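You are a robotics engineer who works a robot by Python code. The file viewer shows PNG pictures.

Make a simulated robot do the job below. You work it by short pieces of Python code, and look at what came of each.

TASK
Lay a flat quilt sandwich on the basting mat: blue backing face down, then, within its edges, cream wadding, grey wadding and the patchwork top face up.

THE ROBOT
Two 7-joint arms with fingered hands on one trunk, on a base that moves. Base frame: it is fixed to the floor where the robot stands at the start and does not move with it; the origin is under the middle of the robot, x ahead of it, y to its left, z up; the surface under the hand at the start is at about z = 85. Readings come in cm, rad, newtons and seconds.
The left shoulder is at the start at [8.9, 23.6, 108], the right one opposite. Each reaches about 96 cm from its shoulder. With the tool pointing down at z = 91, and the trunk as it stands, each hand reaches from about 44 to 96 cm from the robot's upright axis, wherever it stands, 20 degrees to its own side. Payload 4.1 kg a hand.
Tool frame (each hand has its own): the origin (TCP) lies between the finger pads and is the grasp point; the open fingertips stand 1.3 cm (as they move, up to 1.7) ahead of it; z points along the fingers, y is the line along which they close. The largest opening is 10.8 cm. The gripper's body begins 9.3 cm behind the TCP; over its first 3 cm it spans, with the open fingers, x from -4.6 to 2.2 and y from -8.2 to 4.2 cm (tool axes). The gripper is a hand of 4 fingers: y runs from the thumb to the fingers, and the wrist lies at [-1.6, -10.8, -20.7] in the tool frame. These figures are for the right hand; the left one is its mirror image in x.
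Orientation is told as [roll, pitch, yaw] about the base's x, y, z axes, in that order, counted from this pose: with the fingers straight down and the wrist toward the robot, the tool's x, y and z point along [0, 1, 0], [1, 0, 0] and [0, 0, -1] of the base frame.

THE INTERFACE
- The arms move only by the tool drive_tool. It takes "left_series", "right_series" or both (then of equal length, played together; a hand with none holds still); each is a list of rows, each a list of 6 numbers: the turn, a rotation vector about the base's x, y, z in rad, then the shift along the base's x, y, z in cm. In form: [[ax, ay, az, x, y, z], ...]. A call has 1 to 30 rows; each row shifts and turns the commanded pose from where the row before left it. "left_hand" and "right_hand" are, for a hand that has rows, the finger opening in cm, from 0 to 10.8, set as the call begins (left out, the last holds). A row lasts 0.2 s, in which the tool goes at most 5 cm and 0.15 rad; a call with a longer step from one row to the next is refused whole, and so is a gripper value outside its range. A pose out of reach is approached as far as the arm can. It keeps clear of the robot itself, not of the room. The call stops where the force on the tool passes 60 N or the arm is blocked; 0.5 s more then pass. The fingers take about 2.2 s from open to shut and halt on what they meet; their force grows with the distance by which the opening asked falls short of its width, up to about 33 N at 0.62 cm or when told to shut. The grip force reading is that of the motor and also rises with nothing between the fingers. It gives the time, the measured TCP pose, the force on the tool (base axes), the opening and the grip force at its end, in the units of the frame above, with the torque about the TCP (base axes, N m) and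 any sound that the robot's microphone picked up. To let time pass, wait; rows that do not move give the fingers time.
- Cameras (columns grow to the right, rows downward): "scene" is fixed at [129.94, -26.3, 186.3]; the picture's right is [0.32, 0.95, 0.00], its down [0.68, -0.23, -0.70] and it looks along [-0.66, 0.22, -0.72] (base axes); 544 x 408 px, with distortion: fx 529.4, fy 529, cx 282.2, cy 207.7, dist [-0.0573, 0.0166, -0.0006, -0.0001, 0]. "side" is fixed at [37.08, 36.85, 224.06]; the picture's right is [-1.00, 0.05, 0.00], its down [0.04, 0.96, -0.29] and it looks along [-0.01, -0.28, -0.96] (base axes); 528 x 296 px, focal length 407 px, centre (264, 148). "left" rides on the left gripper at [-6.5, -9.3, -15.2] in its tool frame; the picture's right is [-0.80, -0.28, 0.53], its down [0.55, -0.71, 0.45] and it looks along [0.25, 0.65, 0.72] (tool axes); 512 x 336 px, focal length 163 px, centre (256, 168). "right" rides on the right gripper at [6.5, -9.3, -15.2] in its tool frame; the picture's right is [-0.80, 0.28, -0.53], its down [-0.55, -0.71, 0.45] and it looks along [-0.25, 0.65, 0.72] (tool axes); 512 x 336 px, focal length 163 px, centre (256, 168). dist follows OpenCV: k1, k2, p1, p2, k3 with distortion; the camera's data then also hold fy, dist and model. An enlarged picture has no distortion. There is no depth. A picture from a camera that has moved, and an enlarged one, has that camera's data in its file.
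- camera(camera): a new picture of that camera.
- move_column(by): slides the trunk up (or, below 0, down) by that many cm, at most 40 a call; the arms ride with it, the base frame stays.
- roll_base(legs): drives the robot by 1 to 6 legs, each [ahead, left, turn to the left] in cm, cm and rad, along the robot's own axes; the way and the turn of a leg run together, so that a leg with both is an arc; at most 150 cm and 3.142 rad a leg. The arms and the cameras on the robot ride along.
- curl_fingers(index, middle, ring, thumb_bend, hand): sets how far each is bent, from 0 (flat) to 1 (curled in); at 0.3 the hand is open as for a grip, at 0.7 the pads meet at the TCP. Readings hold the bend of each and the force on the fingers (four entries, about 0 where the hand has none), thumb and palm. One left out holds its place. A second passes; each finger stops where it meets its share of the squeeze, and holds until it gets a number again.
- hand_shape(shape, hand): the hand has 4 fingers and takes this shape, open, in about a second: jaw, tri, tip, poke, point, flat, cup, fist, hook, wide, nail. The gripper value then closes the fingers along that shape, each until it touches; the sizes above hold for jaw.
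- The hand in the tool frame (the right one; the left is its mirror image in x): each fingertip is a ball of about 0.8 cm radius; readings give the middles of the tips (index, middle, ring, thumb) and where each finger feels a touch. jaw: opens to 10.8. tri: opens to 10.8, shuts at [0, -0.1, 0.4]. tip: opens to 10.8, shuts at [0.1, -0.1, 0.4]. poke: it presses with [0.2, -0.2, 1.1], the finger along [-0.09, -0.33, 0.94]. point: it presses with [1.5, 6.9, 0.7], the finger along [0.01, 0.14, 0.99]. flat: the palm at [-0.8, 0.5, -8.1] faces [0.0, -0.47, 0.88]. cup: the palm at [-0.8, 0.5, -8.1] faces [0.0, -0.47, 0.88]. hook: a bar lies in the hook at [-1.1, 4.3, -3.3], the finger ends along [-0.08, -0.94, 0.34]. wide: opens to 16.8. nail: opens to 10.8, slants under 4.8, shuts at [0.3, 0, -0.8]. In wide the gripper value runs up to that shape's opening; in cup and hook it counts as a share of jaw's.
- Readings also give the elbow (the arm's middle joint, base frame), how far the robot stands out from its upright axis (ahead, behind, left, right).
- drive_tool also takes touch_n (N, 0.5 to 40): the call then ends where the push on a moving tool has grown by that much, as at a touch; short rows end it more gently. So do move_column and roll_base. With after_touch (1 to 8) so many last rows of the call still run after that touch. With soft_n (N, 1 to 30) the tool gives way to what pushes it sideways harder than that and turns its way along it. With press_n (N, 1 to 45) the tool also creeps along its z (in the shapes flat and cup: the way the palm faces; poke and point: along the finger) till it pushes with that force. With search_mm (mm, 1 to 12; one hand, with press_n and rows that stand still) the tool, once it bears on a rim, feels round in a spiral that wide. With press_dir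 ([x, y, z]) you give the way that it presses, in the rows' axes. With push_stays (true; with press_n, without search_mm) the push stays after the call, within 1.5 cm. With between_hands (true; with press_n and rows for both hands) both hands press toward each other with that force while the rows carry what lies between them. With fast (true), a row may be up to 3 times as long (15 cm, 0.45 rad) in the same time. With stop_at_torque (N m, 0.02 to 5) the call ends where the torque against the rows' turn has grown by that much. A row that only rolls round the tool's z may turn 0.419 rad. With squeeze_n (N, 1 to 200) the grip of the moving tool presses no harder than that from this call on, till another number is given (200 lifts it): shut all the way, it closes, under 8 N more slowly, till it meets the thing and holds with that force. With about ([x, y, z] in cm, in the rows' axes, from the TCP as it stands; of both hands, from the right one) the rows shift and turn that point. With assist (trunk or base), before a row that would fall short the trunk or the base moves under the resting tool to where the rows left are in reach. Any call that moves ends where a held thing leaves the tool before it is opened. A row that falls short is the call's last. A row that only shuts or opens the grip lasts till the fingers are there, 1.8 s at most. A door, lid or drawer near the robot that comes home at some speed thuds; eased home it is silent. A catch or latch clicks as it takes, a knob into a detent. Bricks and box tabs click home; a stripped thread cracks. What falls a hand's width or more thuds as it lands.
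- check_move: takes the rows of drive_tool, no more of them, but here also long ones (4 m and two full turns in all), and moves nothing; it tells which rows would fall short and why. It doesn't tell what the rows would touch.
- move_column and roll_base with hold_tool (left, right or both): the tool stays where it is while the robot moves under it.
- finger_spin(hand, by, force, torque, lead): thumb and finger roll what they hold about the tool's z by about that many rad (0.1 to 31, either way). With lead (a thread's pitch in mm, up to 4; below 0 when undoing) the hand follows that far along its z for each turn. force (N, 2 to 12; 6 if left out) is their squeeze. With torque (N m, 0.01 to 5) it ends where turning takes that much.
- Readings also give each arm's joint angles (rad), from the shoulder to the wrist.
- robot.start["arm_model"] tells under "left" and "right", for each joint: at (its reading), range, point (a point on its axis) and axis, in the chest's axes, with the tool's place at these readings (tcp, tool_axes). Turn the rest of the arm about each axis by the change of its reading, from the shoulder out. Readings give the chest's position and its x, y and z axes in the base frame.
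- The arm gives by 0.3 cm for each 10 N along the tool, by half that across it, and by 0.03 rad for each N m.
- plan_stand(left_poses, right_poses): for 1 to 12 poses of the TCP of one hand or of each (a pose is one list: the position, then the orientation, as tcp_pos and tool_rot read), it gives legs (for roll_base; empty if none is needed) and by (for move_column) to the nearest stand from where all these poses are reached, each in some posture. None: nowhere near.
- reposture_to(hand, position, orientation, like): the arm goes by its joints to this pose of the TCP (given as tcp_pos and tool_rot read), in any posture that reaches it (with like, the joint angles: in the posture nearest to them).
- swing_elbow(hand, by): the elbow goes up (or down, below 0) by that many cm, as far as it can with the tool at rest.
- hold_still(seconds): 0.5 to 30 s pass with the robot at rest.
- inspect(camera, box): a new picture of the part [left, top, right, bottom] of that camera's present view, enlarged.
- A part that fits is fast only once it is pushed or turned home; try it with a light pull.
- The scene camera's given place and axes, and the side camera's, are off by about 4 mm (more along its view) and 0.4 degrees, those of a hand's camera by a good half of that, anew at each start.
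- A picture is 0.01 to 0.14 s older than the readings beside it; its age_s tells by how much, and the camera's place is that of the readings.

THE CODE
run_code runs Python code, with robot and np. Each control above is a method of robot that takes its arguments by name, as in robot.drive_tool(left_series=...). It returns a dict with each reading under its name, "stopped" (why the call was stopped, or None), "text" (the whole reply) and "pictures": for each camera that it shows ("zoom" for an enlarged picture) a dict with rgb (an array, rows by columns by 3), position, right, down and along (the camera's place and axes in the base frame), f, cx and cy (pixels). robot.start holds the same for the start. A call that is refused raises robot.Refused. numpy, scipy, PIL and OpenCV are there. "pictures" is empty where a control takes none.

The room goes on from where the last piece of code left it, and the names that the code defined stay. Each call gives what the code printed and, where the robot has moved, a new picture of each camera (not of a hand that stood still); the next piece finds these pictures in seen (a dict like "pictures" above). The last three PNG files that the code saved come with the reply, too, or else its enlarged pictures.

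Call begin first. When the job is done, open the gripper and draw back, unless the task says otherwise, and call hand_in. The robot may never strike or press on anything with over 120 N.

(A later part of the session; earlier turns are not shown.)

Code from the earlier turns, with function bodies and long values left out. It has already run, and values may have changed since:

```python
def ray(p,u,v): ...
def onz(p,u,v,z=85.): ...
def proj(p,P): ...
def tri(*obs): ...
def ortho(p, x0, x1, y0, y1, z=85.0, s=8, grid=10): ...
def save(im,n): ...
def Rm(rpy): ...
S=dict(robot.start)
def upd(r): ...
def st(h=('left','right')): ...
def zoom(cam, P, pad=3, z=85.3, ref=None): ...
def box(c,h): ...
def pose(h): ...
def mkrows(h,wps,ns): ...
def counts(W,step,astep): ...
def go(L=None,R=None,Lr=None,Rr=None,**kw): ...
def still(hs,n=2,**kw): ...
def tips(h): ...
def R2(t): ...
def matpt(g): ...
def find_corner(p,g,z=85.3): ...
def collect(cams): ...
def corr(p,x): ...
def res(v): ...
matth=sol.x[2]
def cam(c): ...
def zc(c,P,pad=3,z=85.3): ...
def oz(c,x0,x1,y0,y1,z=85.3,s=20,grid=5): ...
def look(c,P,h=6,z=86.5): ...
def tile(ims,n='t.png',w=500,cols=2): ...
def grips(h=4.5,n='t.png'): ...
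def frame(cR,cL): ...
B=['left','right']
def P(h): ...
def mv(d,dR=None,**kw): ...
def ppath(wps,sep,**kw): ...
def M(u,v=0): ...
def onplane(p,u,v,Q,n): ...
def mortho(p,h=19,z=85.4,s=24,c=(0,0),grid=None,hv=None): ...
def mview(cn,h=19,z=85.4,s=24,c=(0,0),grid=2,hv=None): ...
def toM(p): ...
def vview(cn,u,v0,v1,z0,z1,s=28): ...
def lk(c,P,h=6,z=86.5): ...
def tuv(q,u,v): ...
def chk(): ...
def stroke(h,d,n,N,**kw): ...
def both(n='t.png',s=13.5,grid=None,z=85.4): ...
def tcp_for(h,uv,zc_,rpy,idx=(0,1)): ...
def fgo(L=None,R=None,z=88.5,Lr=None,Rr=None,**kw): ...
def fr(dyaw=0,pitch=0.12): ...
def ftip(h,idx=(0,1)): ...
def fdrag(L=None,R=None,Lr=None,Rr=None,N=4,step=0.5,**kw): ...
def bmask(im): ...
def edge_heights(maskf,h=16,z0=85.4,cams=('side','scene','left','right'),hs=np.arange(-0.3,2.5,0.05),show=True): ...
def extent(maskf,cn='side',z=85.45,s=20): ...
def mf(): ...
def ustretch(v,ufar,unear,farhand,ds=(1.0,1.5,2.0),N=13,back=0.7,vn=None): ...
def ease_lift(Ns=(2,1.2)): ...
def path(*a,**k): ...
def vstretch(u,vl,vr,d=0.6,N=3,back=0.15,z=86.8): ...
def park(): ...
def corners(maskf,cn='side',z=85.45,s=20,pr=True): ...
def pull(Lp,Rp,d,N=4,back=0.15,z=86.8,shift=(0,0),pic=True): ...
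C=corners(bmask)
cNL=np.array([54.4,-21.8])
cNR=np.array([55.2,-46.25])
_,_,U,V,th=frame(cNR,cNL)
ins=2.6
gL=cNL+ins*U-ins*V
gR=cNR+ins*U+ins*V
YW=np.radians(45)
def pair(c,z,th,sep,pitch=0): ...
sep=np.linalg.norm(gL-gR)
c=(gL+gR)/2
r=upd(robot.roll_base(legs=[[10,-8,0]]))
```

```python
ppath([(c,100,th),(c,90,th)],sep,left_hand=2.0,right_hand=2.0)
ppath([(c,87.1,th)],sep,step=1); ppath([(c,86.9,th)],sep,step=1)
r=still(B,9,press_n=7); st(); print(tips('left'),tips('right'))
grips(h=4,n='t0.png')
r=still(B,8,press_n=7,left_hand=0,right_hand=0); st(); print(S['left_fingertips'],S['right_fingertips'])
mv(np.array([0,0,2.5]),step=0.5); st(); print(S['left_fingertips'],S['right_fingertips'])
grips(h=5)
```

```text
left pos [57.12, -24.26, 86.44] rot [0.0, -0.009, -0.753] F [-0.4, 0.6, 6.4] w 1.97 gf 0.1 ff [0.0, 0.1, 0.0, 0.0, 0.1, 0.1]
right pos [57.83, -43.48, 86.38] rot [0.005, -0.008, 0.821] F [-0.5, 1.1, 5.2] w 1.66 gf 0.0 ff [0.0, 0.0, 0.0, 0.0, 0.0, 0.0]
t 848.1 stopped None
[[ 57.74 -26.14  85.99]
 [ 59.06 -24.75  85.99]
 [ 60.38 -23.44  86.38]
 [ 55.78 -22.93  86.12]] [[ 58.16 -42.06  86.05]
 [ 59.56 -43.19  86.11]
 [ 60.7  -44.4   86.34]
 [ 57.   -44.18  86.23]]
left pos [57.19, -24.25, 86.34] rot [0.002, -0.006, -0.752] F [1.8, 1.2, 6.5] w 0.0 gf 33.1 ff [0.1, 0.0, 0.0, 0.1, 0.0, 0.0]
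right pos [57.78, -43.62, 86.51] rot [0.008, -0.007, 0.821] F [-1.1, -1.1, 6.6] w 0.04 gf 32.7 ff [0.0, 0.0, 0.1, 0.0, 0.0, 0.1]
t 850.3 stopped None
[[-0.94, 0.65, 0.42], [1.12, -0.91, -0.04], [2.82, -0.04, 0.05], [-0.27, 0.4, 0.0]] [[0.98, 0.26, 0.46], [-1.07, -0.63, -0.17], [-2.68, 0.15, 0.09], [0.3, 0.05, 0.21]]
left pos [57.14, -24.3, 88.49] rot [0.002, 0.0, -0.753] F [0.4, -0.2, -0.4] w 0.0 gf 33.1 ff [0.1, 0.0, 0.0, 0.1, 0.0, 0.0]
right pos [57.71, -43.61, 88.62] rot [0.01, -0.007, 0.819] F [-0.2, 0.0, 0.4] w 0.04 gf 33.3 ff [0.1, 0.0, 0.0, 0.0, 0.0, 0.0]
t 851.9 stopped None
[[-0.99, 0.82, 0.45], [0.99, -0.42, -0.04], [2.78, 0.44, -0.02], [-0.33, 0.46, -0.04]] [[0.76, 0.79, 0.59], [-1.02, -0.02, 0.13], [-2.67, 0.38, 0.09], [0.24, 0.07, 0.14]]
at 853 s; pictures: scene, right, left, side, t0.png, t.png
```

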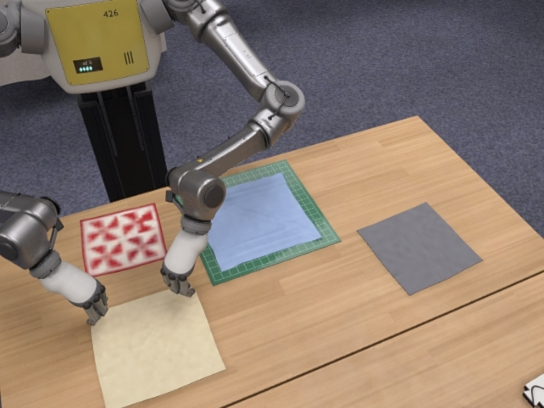

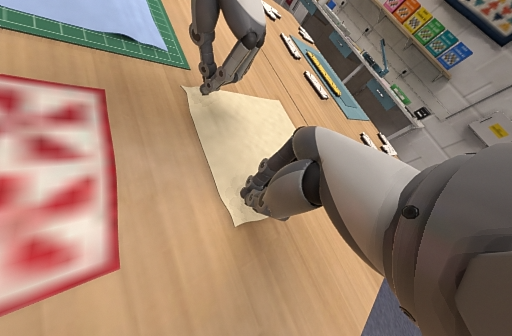

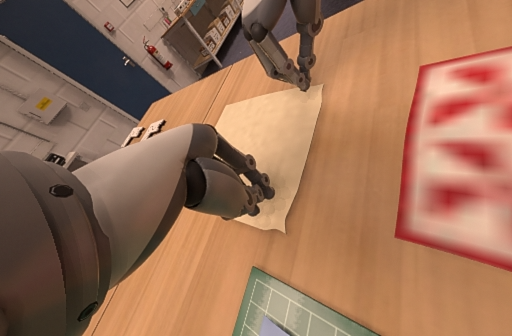

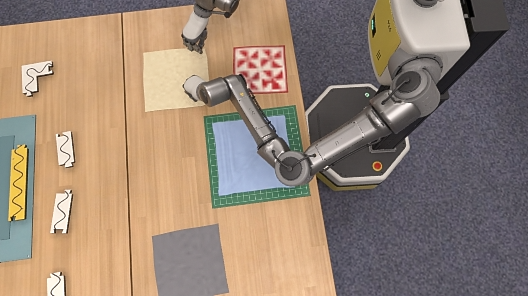

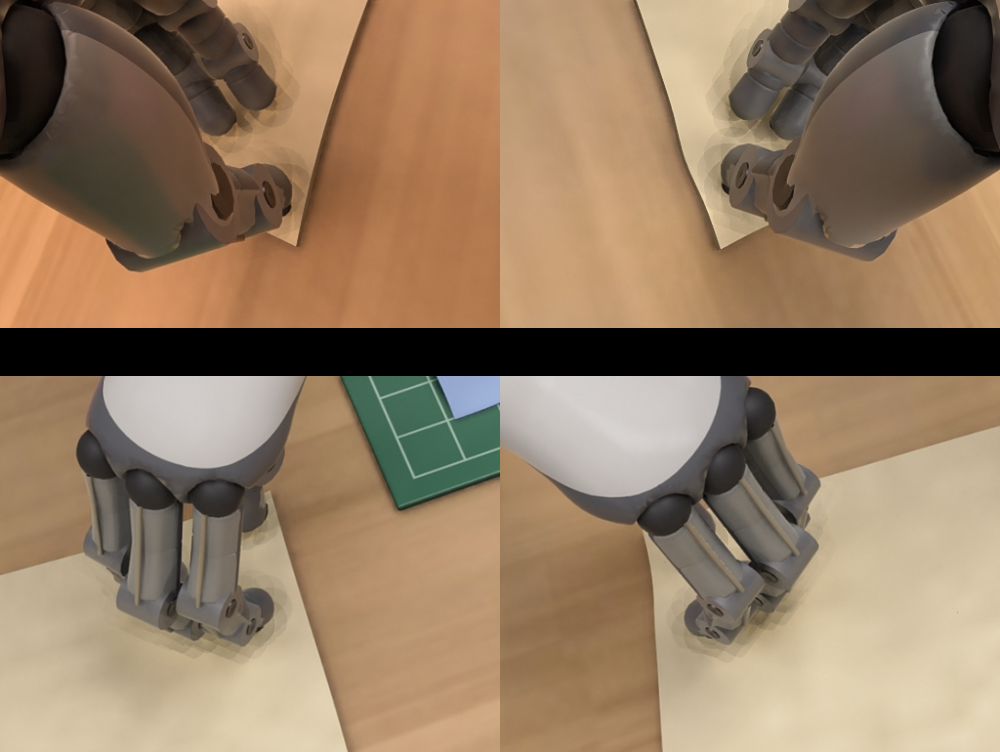

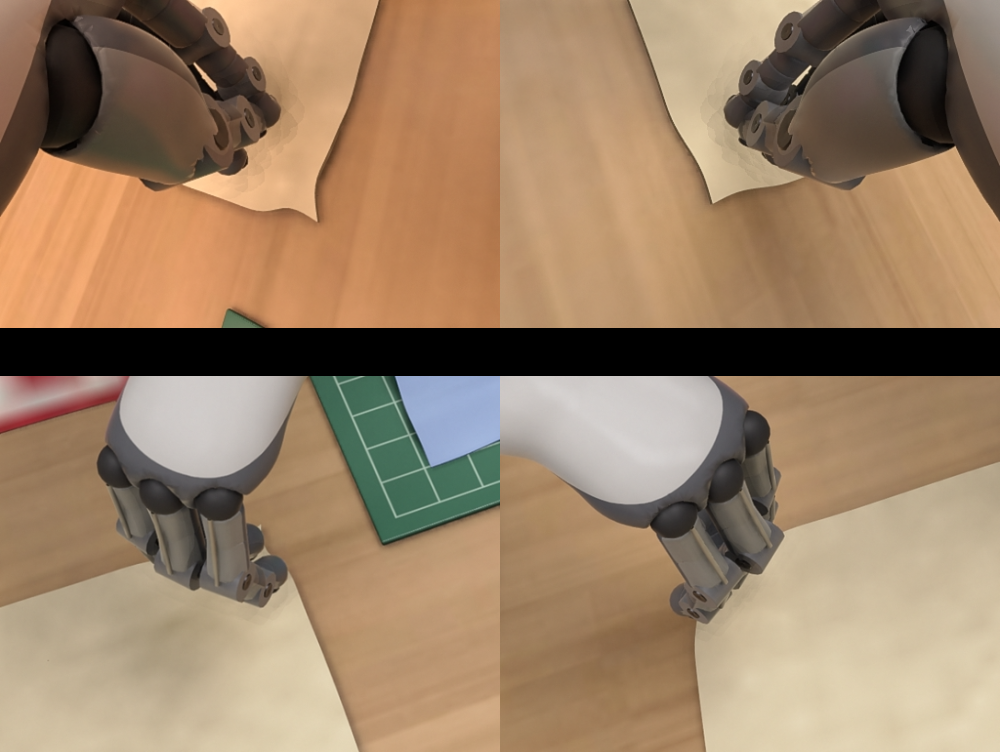

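```python
ppath([(c+[-8,0],108,th)],30,left_hand=8,right_hand=8)
go(L=[40,-8,112],R=[40,-58,112],Lr=[0,0,0],Rr=[0,0,0.2])
a=ortho(cam('scene'),10,95,-75,70,z=85,s=7); b=ortho(cam('right'),10,95,-75,70,z=85,s=7)
save(np.vstack([a,b]),'a.png')
save(np.hstack([oz('scene',50,84,-51,-17,z=85.3,s=19,grid=2),oz('side',50,84,-51,-17,z=85.3,s=19,grid=2)]),'b.png')
```

```text
at 860 s; pictures: scene, right, left, side, a.png, b.png
```

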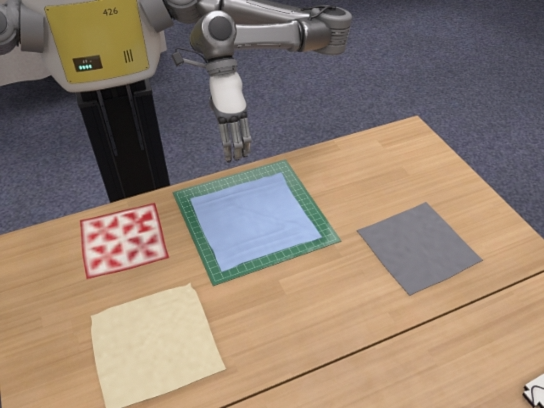

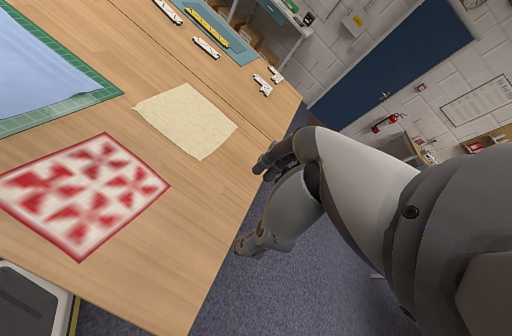

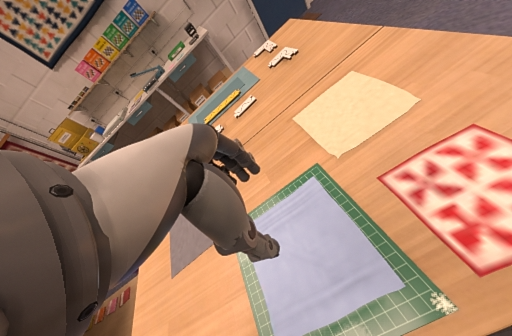

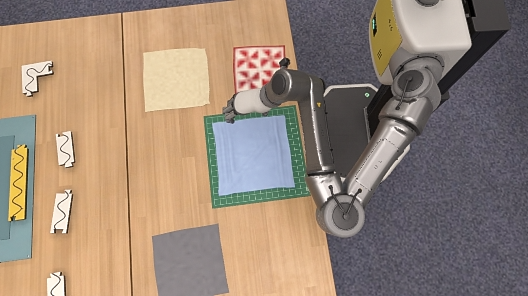

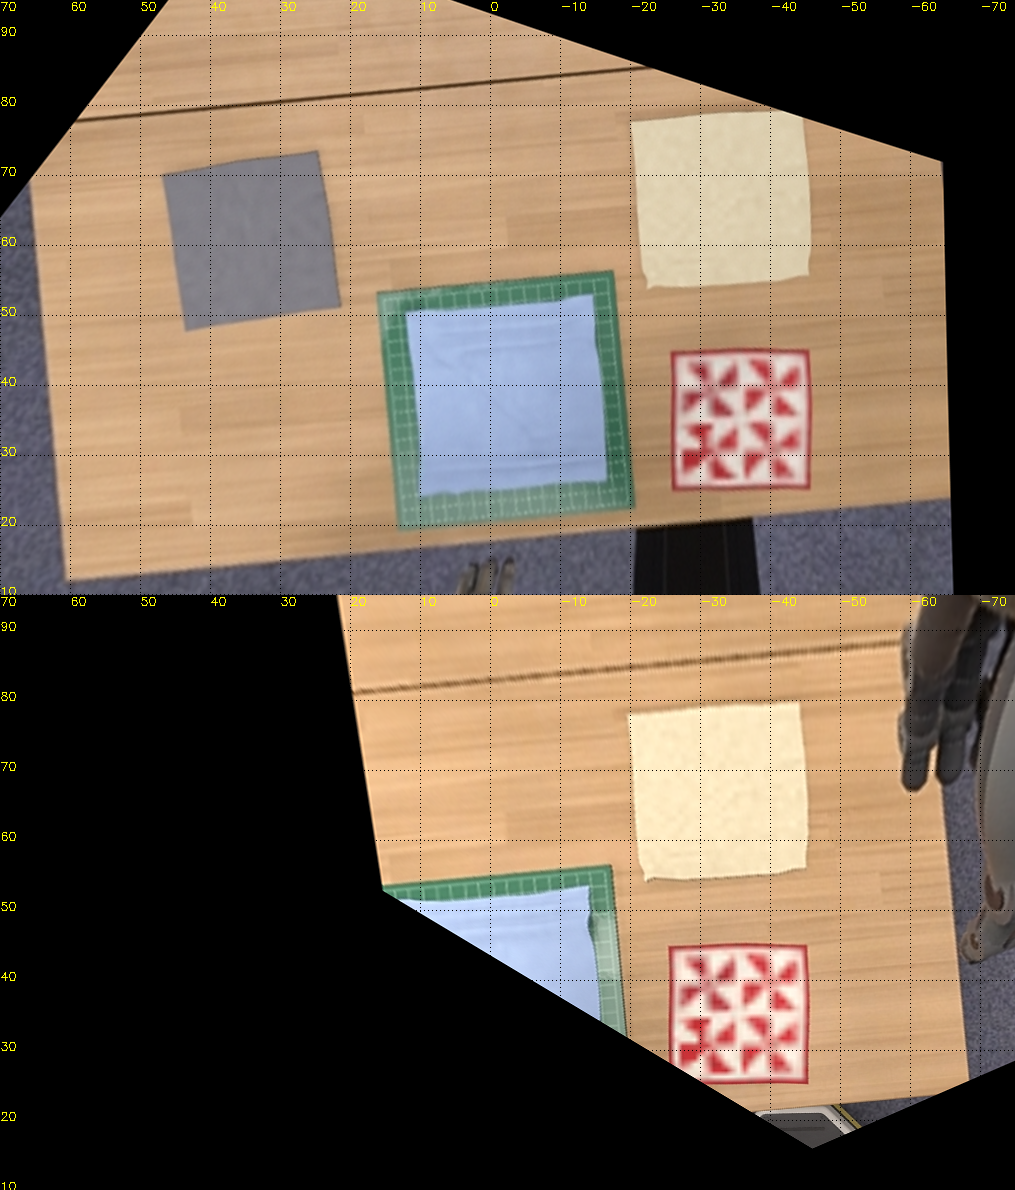

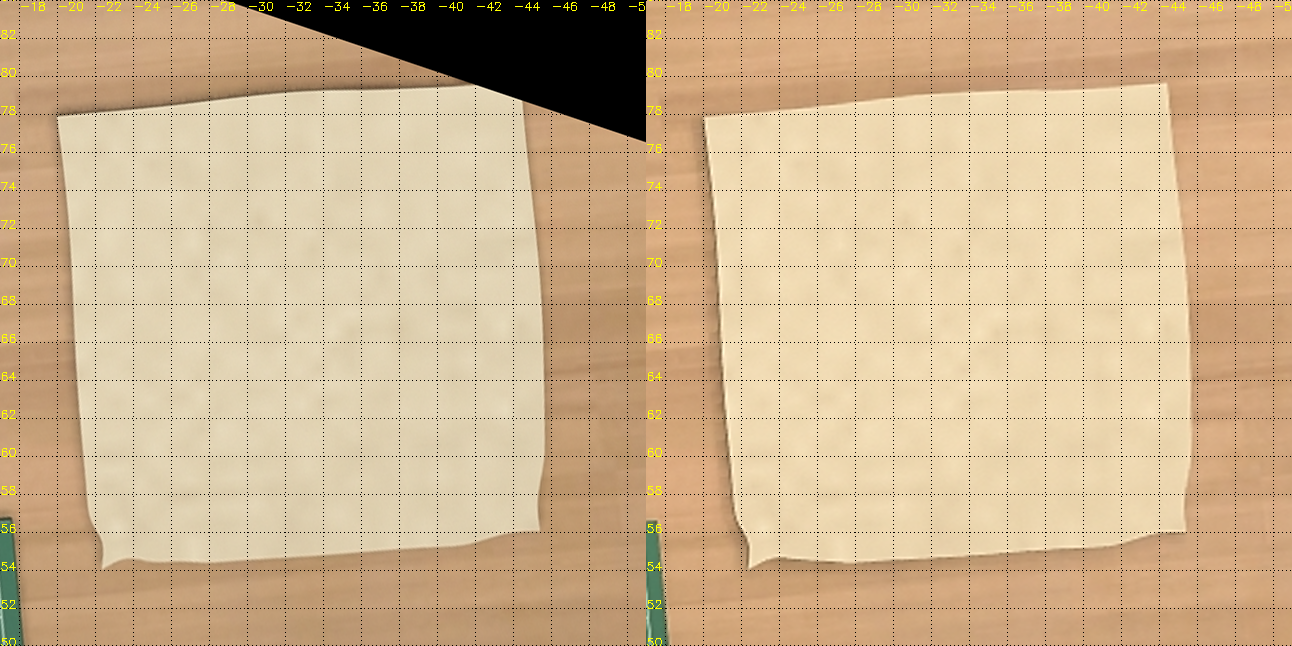

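```python
pr_=cam('right')
print(onz(pr_,374,276,0).round(0),onz(pr_,384,277,0).round(0))
for uv in [(188,335),(215,285),(240,215)]: print(toM(onz(pr_,*uv,85)).round(1))
r=robot.inspect(camera='right',box=[200,180,440,336])
save(mview('scene',h=14,c=(-6,-33),z=85.15,s=30),'a.png')
save(r['pictures']['zoom']['rgb'],'b.png')
```

```text
[ 152. -272.    0.] [ 163. -293.    0.]
[-18.3 -65. ]
[ -9.7 -65.6]
[  7.5 -63.3]
at 860 s; pictures: a.png, b.png
```

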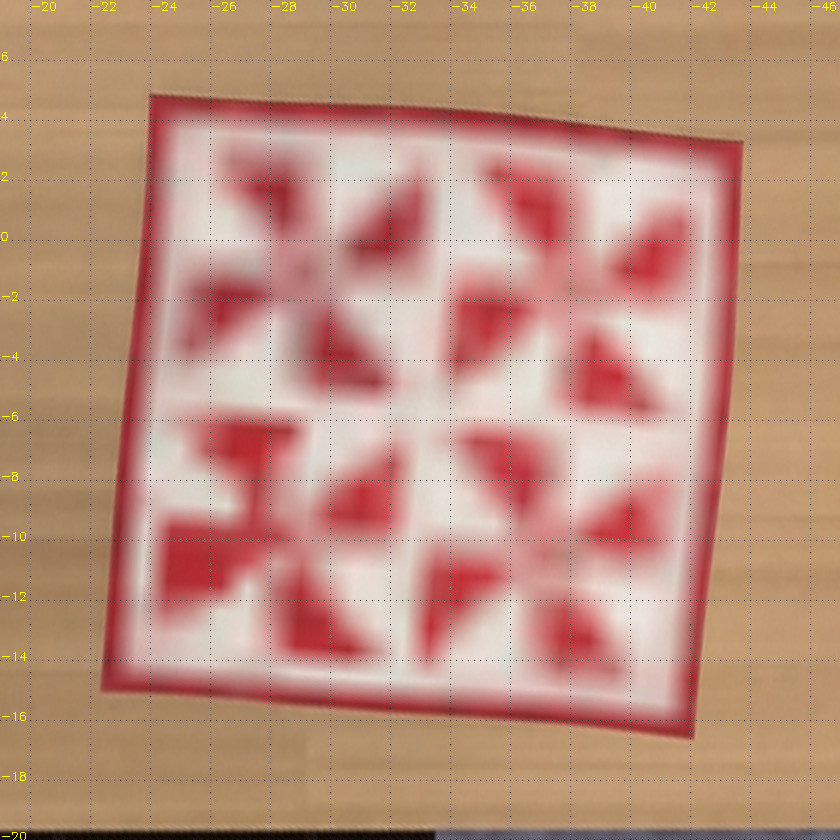

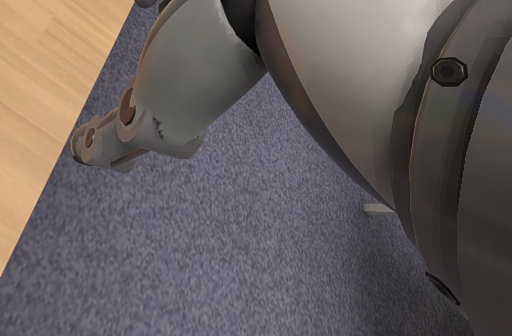

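```python
r=upd(robot.roll_base(legs=[[-13,-15,0.07]])); print(r['robot x, y, heading'],r['stopped'])
def slide(poses,oL,oR,N=2.5,yaw=0.3,z=86.6,step=0.8,lift=True,pitch=0.12):
    def at(p):
        c=np.array(p[:2]);a=p[2]
        return c+R2(a)@np.array(oL),c+R2(a)@np.array(oR),fr(a-yaw,pitch),fr(a+yaw,pitch)
    L_,R_,Lr,Rr=at(poses[0])
    fgo(L_,R_,z=94,Lr=Lr,Rr=Rr); fgo(L_,R_,z=88,Lr=Lr,Rr=Rr,step=2); fgo(L_,R_,z=z,Lr=Lr,Rr=Rr,step=0.7)
    still(B,10,press_n=N); mf()
    for p in poses[1:]:
        fdrag(*at(p),N=N,step=step); print(ftip('left'),ftip('right'),S['left_contact_force'],S['right_contact_force'])
    if lift: ease_lift((1.5,))
slide([(-5.8,-33.1,np.radians(-4.6)),(-4,-44,0),(-4,-54.8,0)],(2,7.5),(2,-7.5),z=86.5)
mv(np.array([-6,0,12]))
save(mview('scene',h=30,hv=32,c=(8,-42),z=85.15,s=14),'a.png')
```

```text
[-25.95, -45.85, 0.091] None
[('left', [0.0, 0.29, 0.68]), ('right', [-0.05, -0.25, 1.3])] [ -3.04 -25.7   85.9 ] [ -4.31 -40.87  85.92]
[ -2.07 -36.68  86.  ] [ -2.08 -51.52  86.  ] [-0.6, 1.2, 2.1] [-0.1, 1.2, 2.6]
[ -1.97 -47.29  85.9 ] [ -1.99 -62.45  86.06] [0.3, 0.0, 3.0] [0.2, 0.6, 2.0]
at 884 s; pictures: scene, right, left, side, a.png
```

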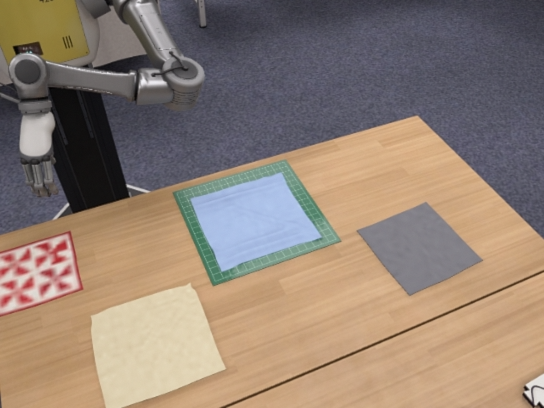

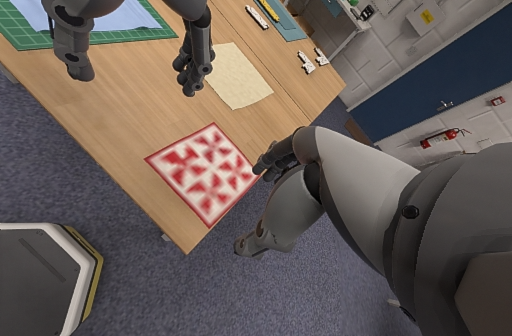

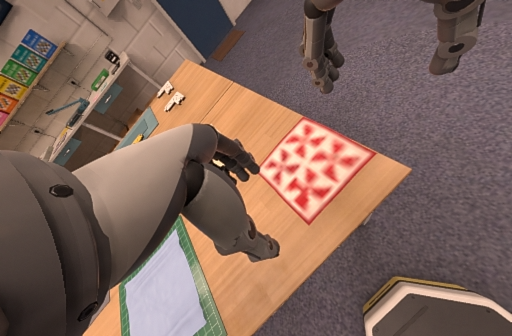

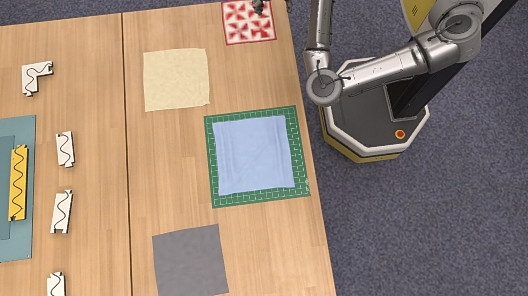

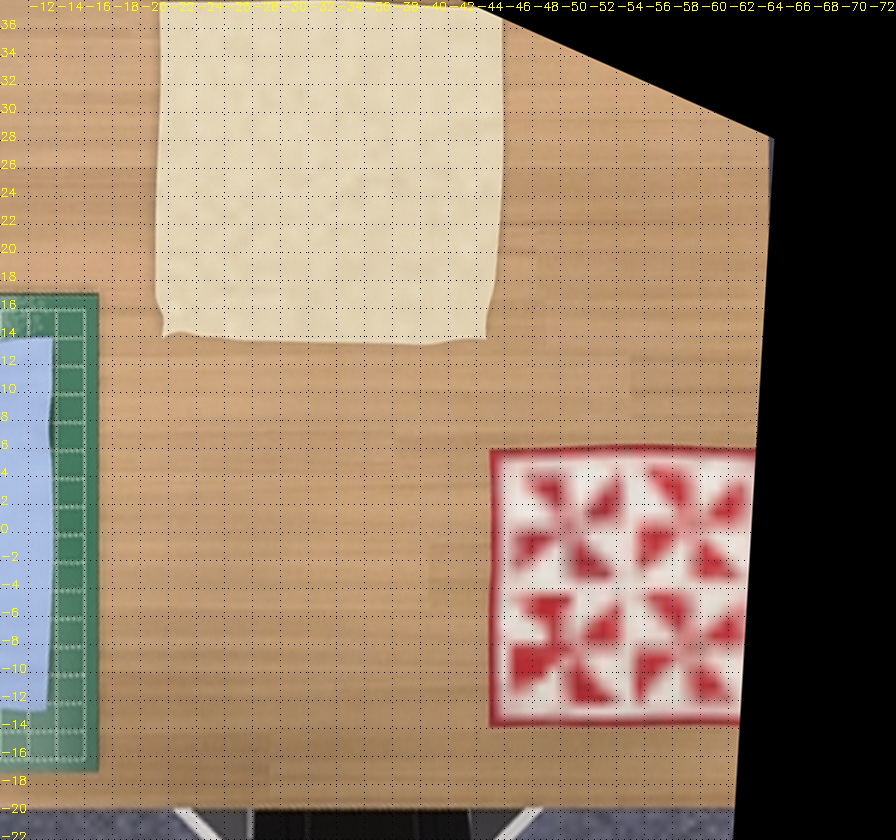

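```python
r=upd(robot.roll_base(legs=[[-1,8,0]])); print(r['robot x, y, heading'],r['stopped'])
a0=np.radians(-1.2)
slide([(25.8,-33.4,a0),(23,-31,0),(8,-31,0),(-7,-31,0),(-11,-31,0)],(-3.5,8.5),(-3.5,-8.5),z=86.6,yaw=0.2,lift=False)
save(mview('scene',h=18,hv=18,c=(-10,-31),z=85.3,s=22),'a.png')
tile([look('left',M(-21,-31),14,84),look('right',M(-21,-31),14,84)],w=512)
```

```text
[-27.68, -37.88, 0.087] None
[('left', [0.2, 0.27, 1.38]), ('right', [0.35, -0.32, 1.14])] [ 22.57 -24.66  86.  ] [ 21.96 -41.86  86.08]
[ 18.99 -22.37  86.06] [ 19.39 -39.54  86.12] [0.2, -0.3, 0.1] [1.2, -0.4, 1.5]
[  4.38 -22.56  85.99] [  4.48 -39.36  86.19] [-0.2, 0.8, 0.4] [0.7, 0.8, 1.3]
[-10.37 -22.59  86.08] [-10.45 -39.53  86.02] [0.9, -0.6, 0.9] [0.5, 0.6, 2.7]
[-14.46 -22.56  85.99] [-14.52 -39.49  86.1 ] [0.4, -0.5, 2.8] [0.4, 0.9, 1.2]
at 906 s; pictures: scene, right, left, side, a.png, t.png
```

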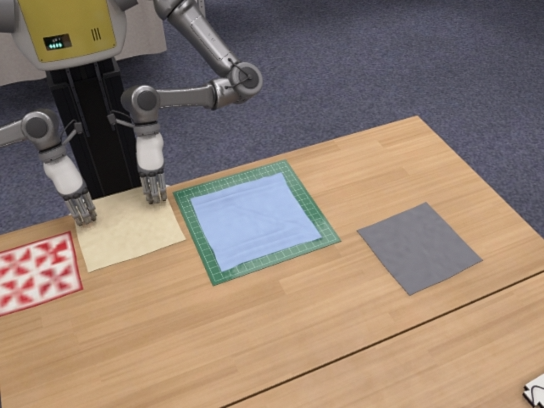

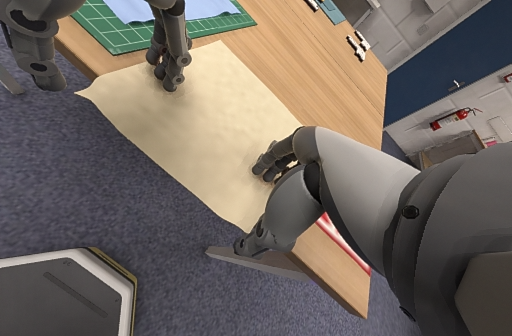

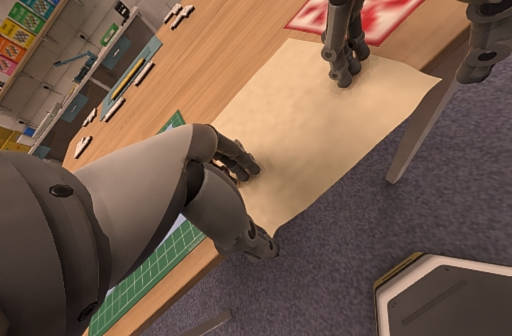

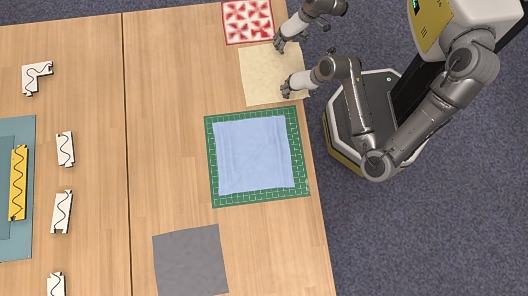

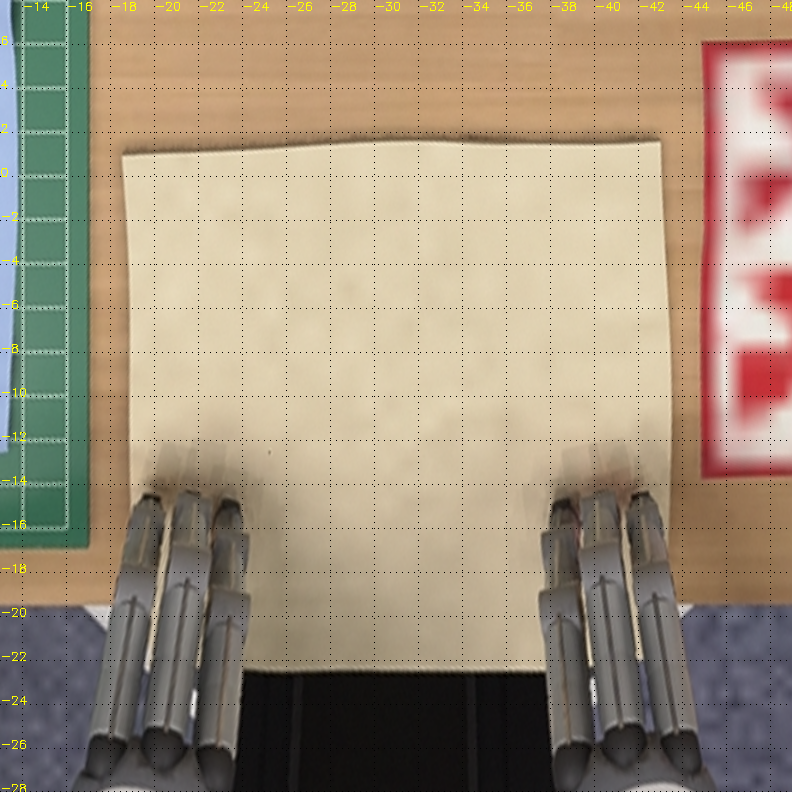

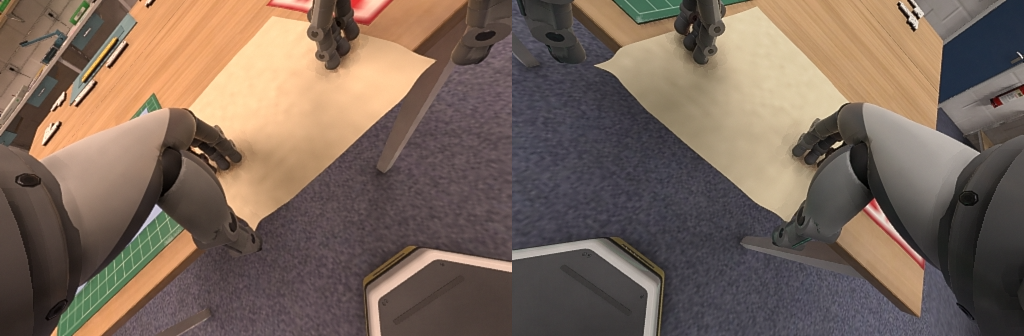

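```python
fdrag((-15.7,-22.55),(-15.7,-39.5),N=2.5,step=0.4); ease_lift((1.5,))
mv(np.array([0,0,6]))
r=upd(robot.roll_base(legs=[[-20,0,0]])); print(r['robot x, y, heading'],r['stopped']); st()
def gp(uvL,uvR,z,pitch,yaw=0,a=0):
    return ([*M(*uvL),z],[0,pitch,matth+a-yaw]),([*M(*uvR),z],[0,pitch,matth+a+yaw])
def gpath(wps,**kw):
    pr=[gp(*w) for w in wps]; return path(L=[a for a,b in pr],R=[b for a,b in pr],**kw)
PI=-1.45
gpath([((-33,-21.5),(-33,-40.5),97,-0.6),((-31,-21.5),(-31,-40.5),86,PI),((-22,-21.5),(-22,-40.5),85,PI),((-18,-21.5),(-18,-40.5),98,-0.9),((-10,-21.5),(-10,-40.5),113,0)],check=True)
```

```text
[-47.7, -40.09, 0.09] None
left pos [0.04, -27.2, 99.41] rot [0.002, 0.124, -0.106] F [0.3, 0.2, 0.1] w 8.21 gf 0.1 ff [0.0, 0.0, 0.1, 0.0, 0.1, 0.0]
right pos [1.82, -46.17, 99.32] rot [0.0, 0.125, 0.293] F [0.1, 0.2, -0.1] w 8.06 gf 0.1 ff [0.1, 0.1, 0.0, 0.0, 0.0, 0.1]
t 917.2 stopped None
every row is in reach
left fingertips at the last pose, as now bent (base frame): [[34.9, -25.2, 112.5], [34.7, -23.4, 112.6], [34.6, -21.5, 113.0], [25.2, -24.7, 112.6]]
right fingertips at the last pose, as now bent (base frame): [[36.5, -42.2, 112.7], [36.6, -44.1, 112.7], [36.9, -45.8, 113.0], [27.1, -44.5, 112.8]]
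at 917 s; pictures: scene, right, left, side
```

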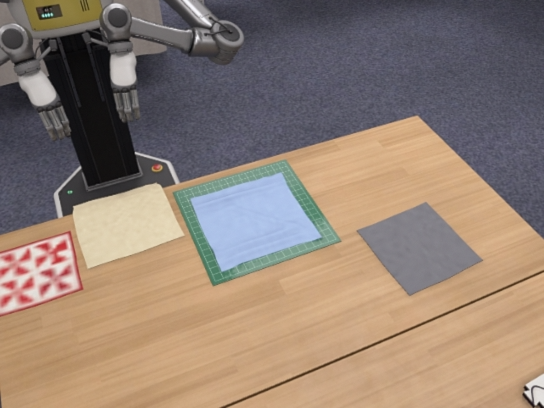

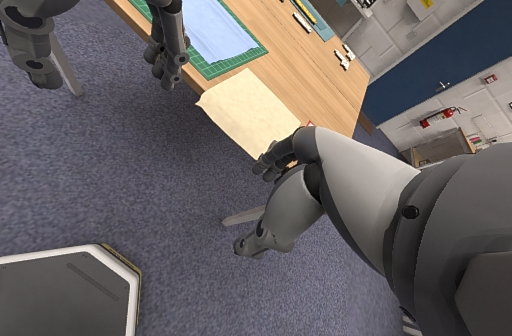

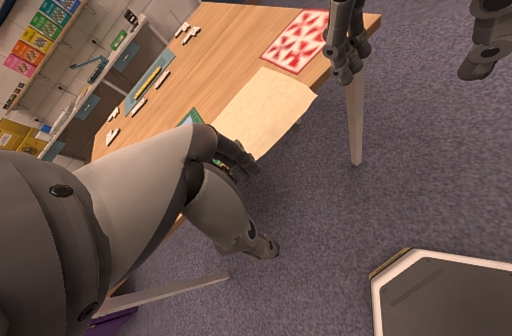

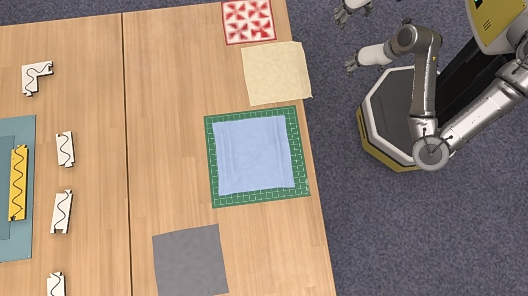

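```python
gpath([((-33,-21.5),(-33,-40.5),97,-0.6),((-31,-21.5),(-31,-40.5),85,PI)],left_hand=6,right_hand=6); st()
print(S['left_elbow'],S['right_elbow'],S['left_joint angles'],S['right_joint angles'])
save(np.hstack([mview('scene',h=16,hv=16,c=(-13,-31),z=85.3,s=20),mview('side',h=16,hv=16,c=(-13,-31),z=85.3,s=20)]),'a.png')
tile([look('left',M(-23,-22),7,85),look('right',M(-23,-40),7,85)],w=512)
```

```text
left pos [9.29, -26.64, 84.91] rot [-0.007, -1.45, 0.097] F [0.4, -0.5, -0.1] w 5.91 gf 0.1 ff [0.0, 0.0, 0.0, 0.1, 0.1, 0.1]
right pos [10.88, -45.57, 84.97] rot [0.036, -1.453, 0.058] F [0.9, -0.3, 0.3] w 5.96 gf 0.0 ff [0.1, 0.0, 0.0, 0.1, 0.1, 0.0]
t 920.7 stopped None
[-23.03, -1.22, 94.74] [-18.03, -76.19, 94.32] [0.539, 0.463, -1.536, 1.271, -1.487, -1.658, 2.297] [0.476, 0.522, -1.44, 1.3, -1.566, -1.593, 2.33]
at 921 s; pictures: scene, right, left, side, a.png, t.png
```

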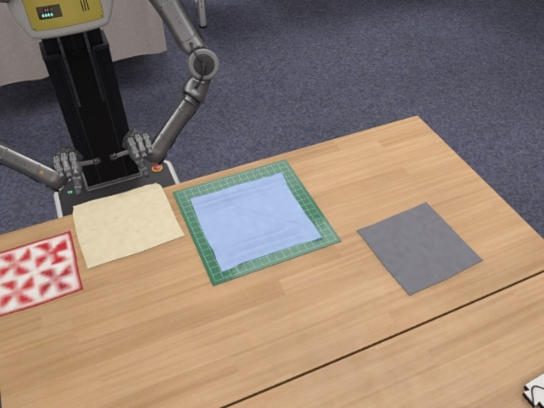

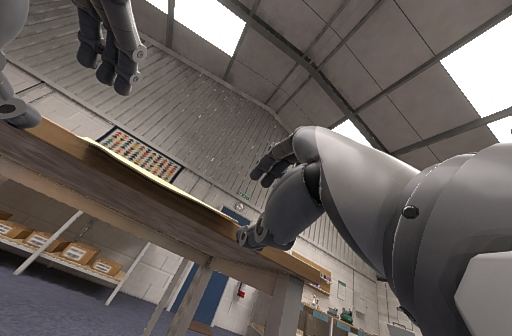

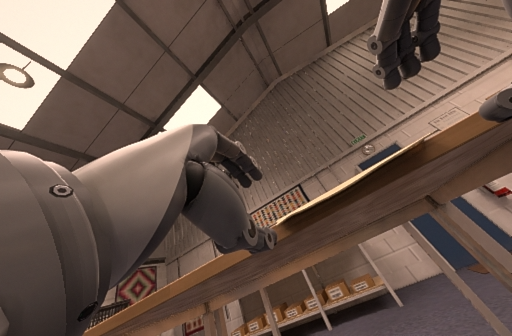

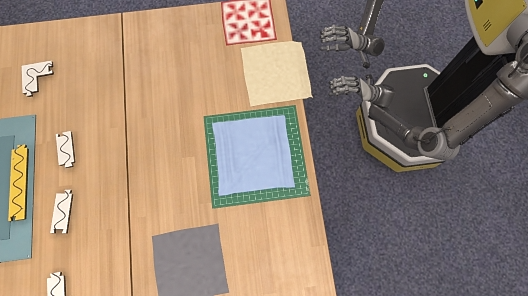

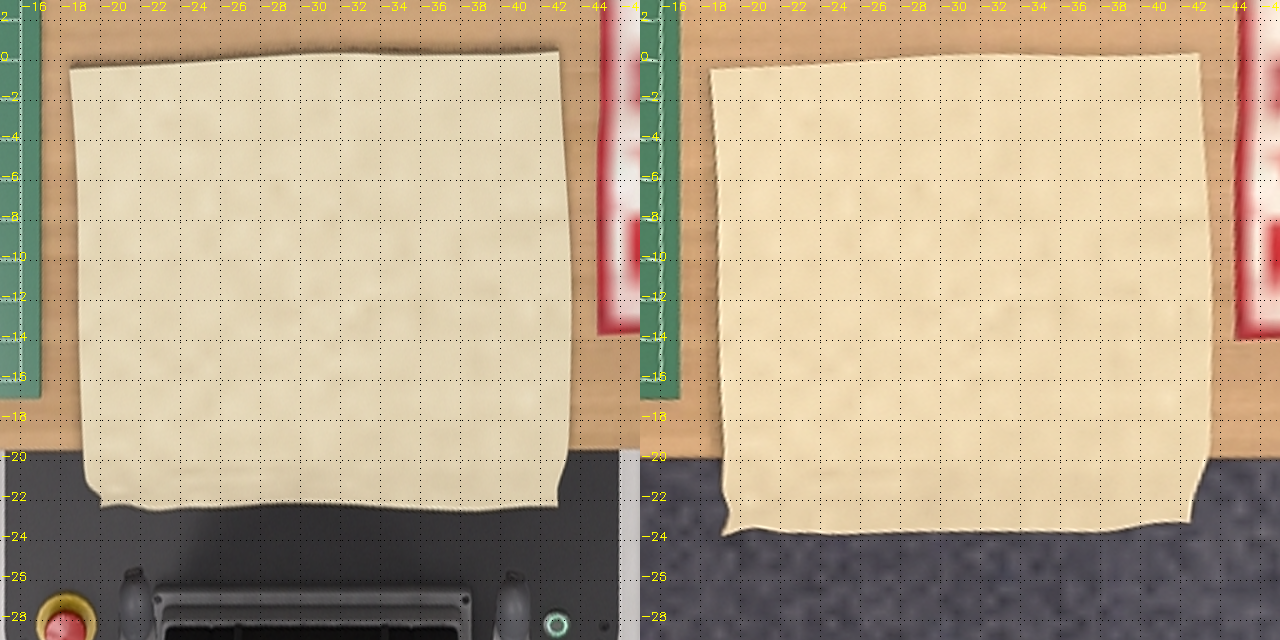

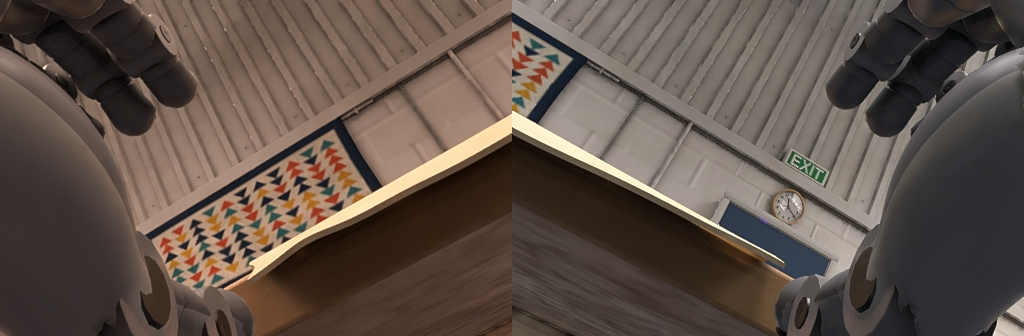

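```python
gpath([((-25,-22.0),(-25,-40.3),85,PI)],step=1.5)
gpath([((-22.2,-22.0),(-22.2,-40.3),85,PI)],step=0.6); st(); print(ftip('left',(0,1,3)),ftip('right',(0,1,3)))
still(B,8,left_hand=1.2,right_hand=1.2); st()
still(B,10,left_hand=0,right_hand=0,squeeze_n=7); st(); print(S['left_fingertips'],S['right_fingertips'])
tile([look('left',M(-22,-22),4.5,85),look('right',M(-22,-40),4.5,85),look('scene',M(-22,-22),5,85),look('scene',M(-22,-40),5,85)])
```

```text
left pos [17.87, -26.22, 84.89] rot [0.033, -1.452, 0.061] F [-0.4, 0.1, -0.2] w 5.91 gf 0.0 ff [0.0, 0.0, 0.0, 0.1, 0.0, 0.0]
right pos [19.61, -44.4, 84.98] rot [-0.035, -1.448, 0.126] F [0.0, -0.8, 0.5] w 5.96 gf 0.1 ff [0.0, 0.0, 0.1, 0.0, 0.0, 0.0]
t 923.6 stopped None
[-21.84 -21.85  86.04] [-21.75 -40.49  86.2 ]
left pos [17.9, -26.17, 84.88] rot [0.029, -1.449, 0.067] F [-1.0, 0.2, 0.4] w 1.14 gf 0.1 ff [0.1, 0.0, 0.1, 0.1, 0.0, 0.0]
right pos [19.6, -44.37, 84.96] rot [-0.037, -1.447, 0.128] F [-0.3, -0.1, -0.2] w 1.08 gf 0.1 ff [0.0, 0.0, 0.0, 0.0, 0.0, 0.0]
t 926.5 stopped None
left pos [17.9, -26.17, 84.88] rot [0.024, -1.451, 0.069] F [-0.5, -0.6, 0.4] w 0.03 gf 6.7 ff [0.1, 0.0, 0.0, 0.0, 0.0, 0.0]
right pos [19.6, -44.36, 84.96] rot [-0.038, -1.448, 0.126] F [0.1, 0.0, 0.7] w 0.0 gf 6.7 ff [0.0, 0.0, 0.0, 0.1, 0.1, 0.0]
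t 929.4 stopped None
[[-1.0, 0.54, 0.51], [1.01, 0.48, 0.55], [2.81, 0.15, 0.0], [-0.11, -0.99, 0.5]] [[0.97, 0.47, 0.48], [-1.01, 0.45, 0.49], [-2.68, 0.02, -0.02], [0.1, -0.9, 0.3]]
at 929 s; pictures: scene, right, left, side, t.png
```

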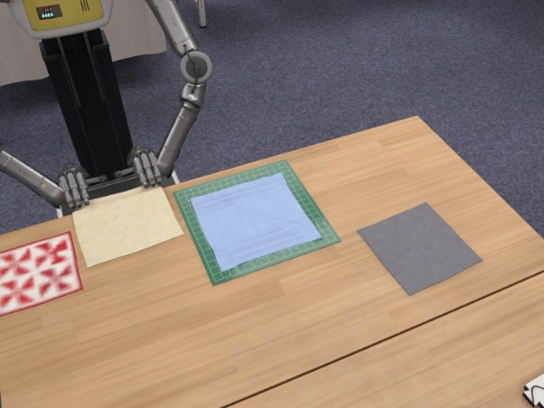

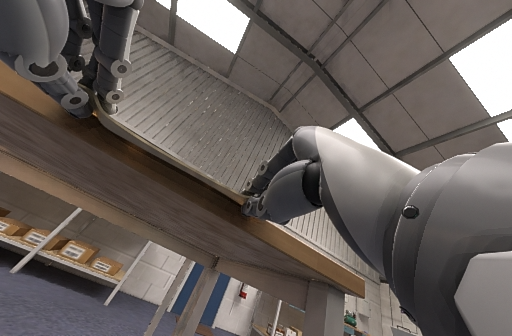

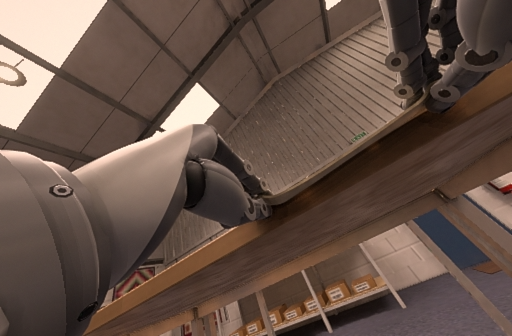

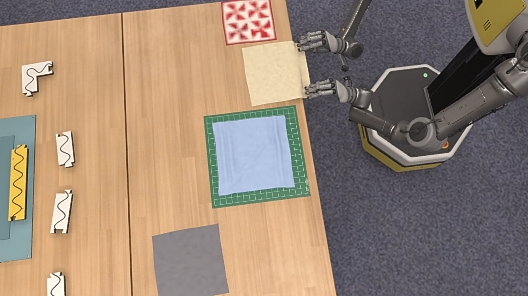

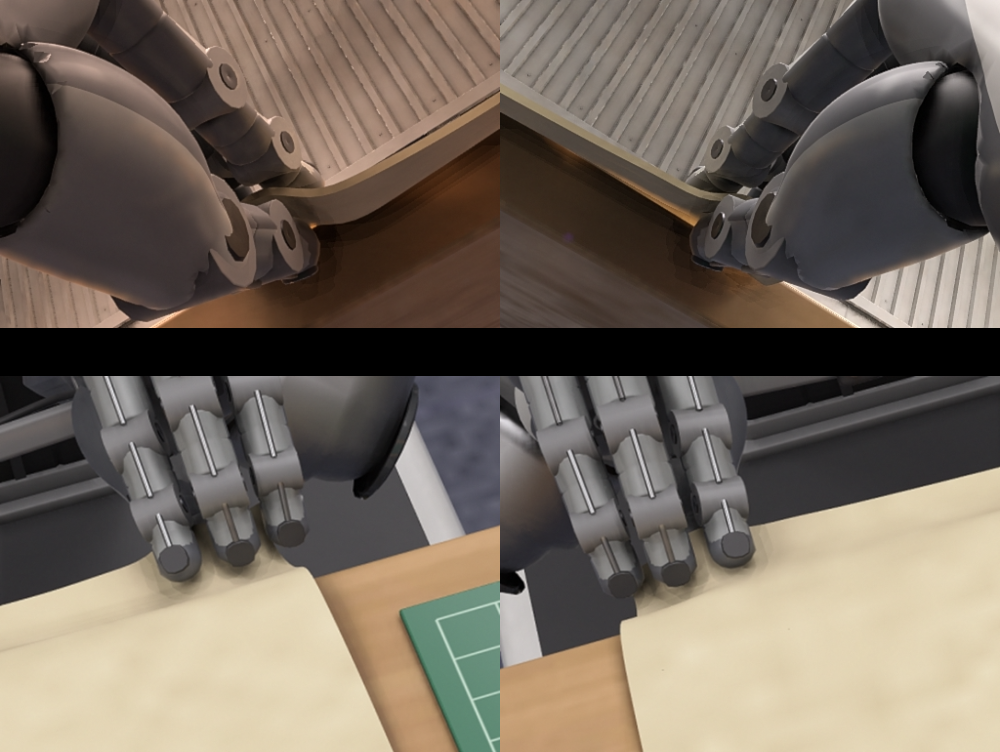

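```python
gpath([((-22.2,-22.0),(-22.2,-40.3),89,-1.35)],step=0.7); st()
a=look('scene',M(-14,-31),15,88)
gpath([((-20,-22.0),(-20,-40.3),97,-0.9)],step=1.0,astep=0.06); st()
b=look('scene',M(-14,-31),15,92)
gpath([((-15,-22.0),(-15,-40.3),106,-0.4),((-11,-22.0),(-11,-40.3),112,0)],step=1.0,astep=0.06); still(B,5); st(); print(S['left_fingertips'],S['right_fingertips'])
tile([a,b,look('scene',M(-11,-31),15,99),look('left',M(-11,-31),12,101)])
```

```text
left pos [17.96, -26.29, 88.99] rot [-0.006, -1.35, 0.097] F [-0.2, -0.3, -0.3] w 0.03 gf 7.2 ff [0.0, 0.0, 0.0, 0.1, 0.0, 0.0]
right pos [19.77, -44.5, 88.85] rot [0.023, -1.352, 0.073] F [0.0, 0.5, 0.4] w 0.0 gf 6.9 ff [0.1, 0.1, 0.0, 0.1, 0.0, 0.0]
t 931.1 stopped None
left pos [20.25, -25.9, 97.11] rot [0.003, -0.904, 0.088] F [-0.6, -0.2, -0.5] w 0.03 gf 7.4 ff [0.0, 0.1, 0.0, 0.0, 0.0, 0.1]
right pos [21.99, -43.99, 97.13] rot [0.006, -0.896, 0.087] F [-0.2, 0.6, -0.6] w 0.0 gf 7.1 ff [0.0, 0.0, 0.1, 0.1, 0.0, 0.0]
t 933.6 stopped None
left pos [29.13, -25.14, 111.93] rot [0.001, 0.003, 0.092] F [-0.4, -0.8, 0.2] w 0.03 gf 7.3 ff [0.1, 0.1, 0.0, 0.0, 0.0, 0.0]
right pos [30.88, -43.42, 112.08] rot [-0.004, -0.001, 0.097] F [0.3, 1.5, -1.6] w 0.0 gf 6.8 ff [0.1, 0.0, 0.0, 0.0, 0.0, 0.1]
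t 941.0 stopped None
[[-1.07, 0.43, 0.5], [0.97, 0.44, 0.34], [2.81, 0.15, 0.0], [-0.02, -1.1, 0.37]] [[1.02, 0.42, 0.54], [-1.08, 0.43, 0.52], [-2.68, 0.02, -0.02], [0.11, -0.99, 0.33]]
at 941 s; pictures: scene, right, left, side, t.png
```

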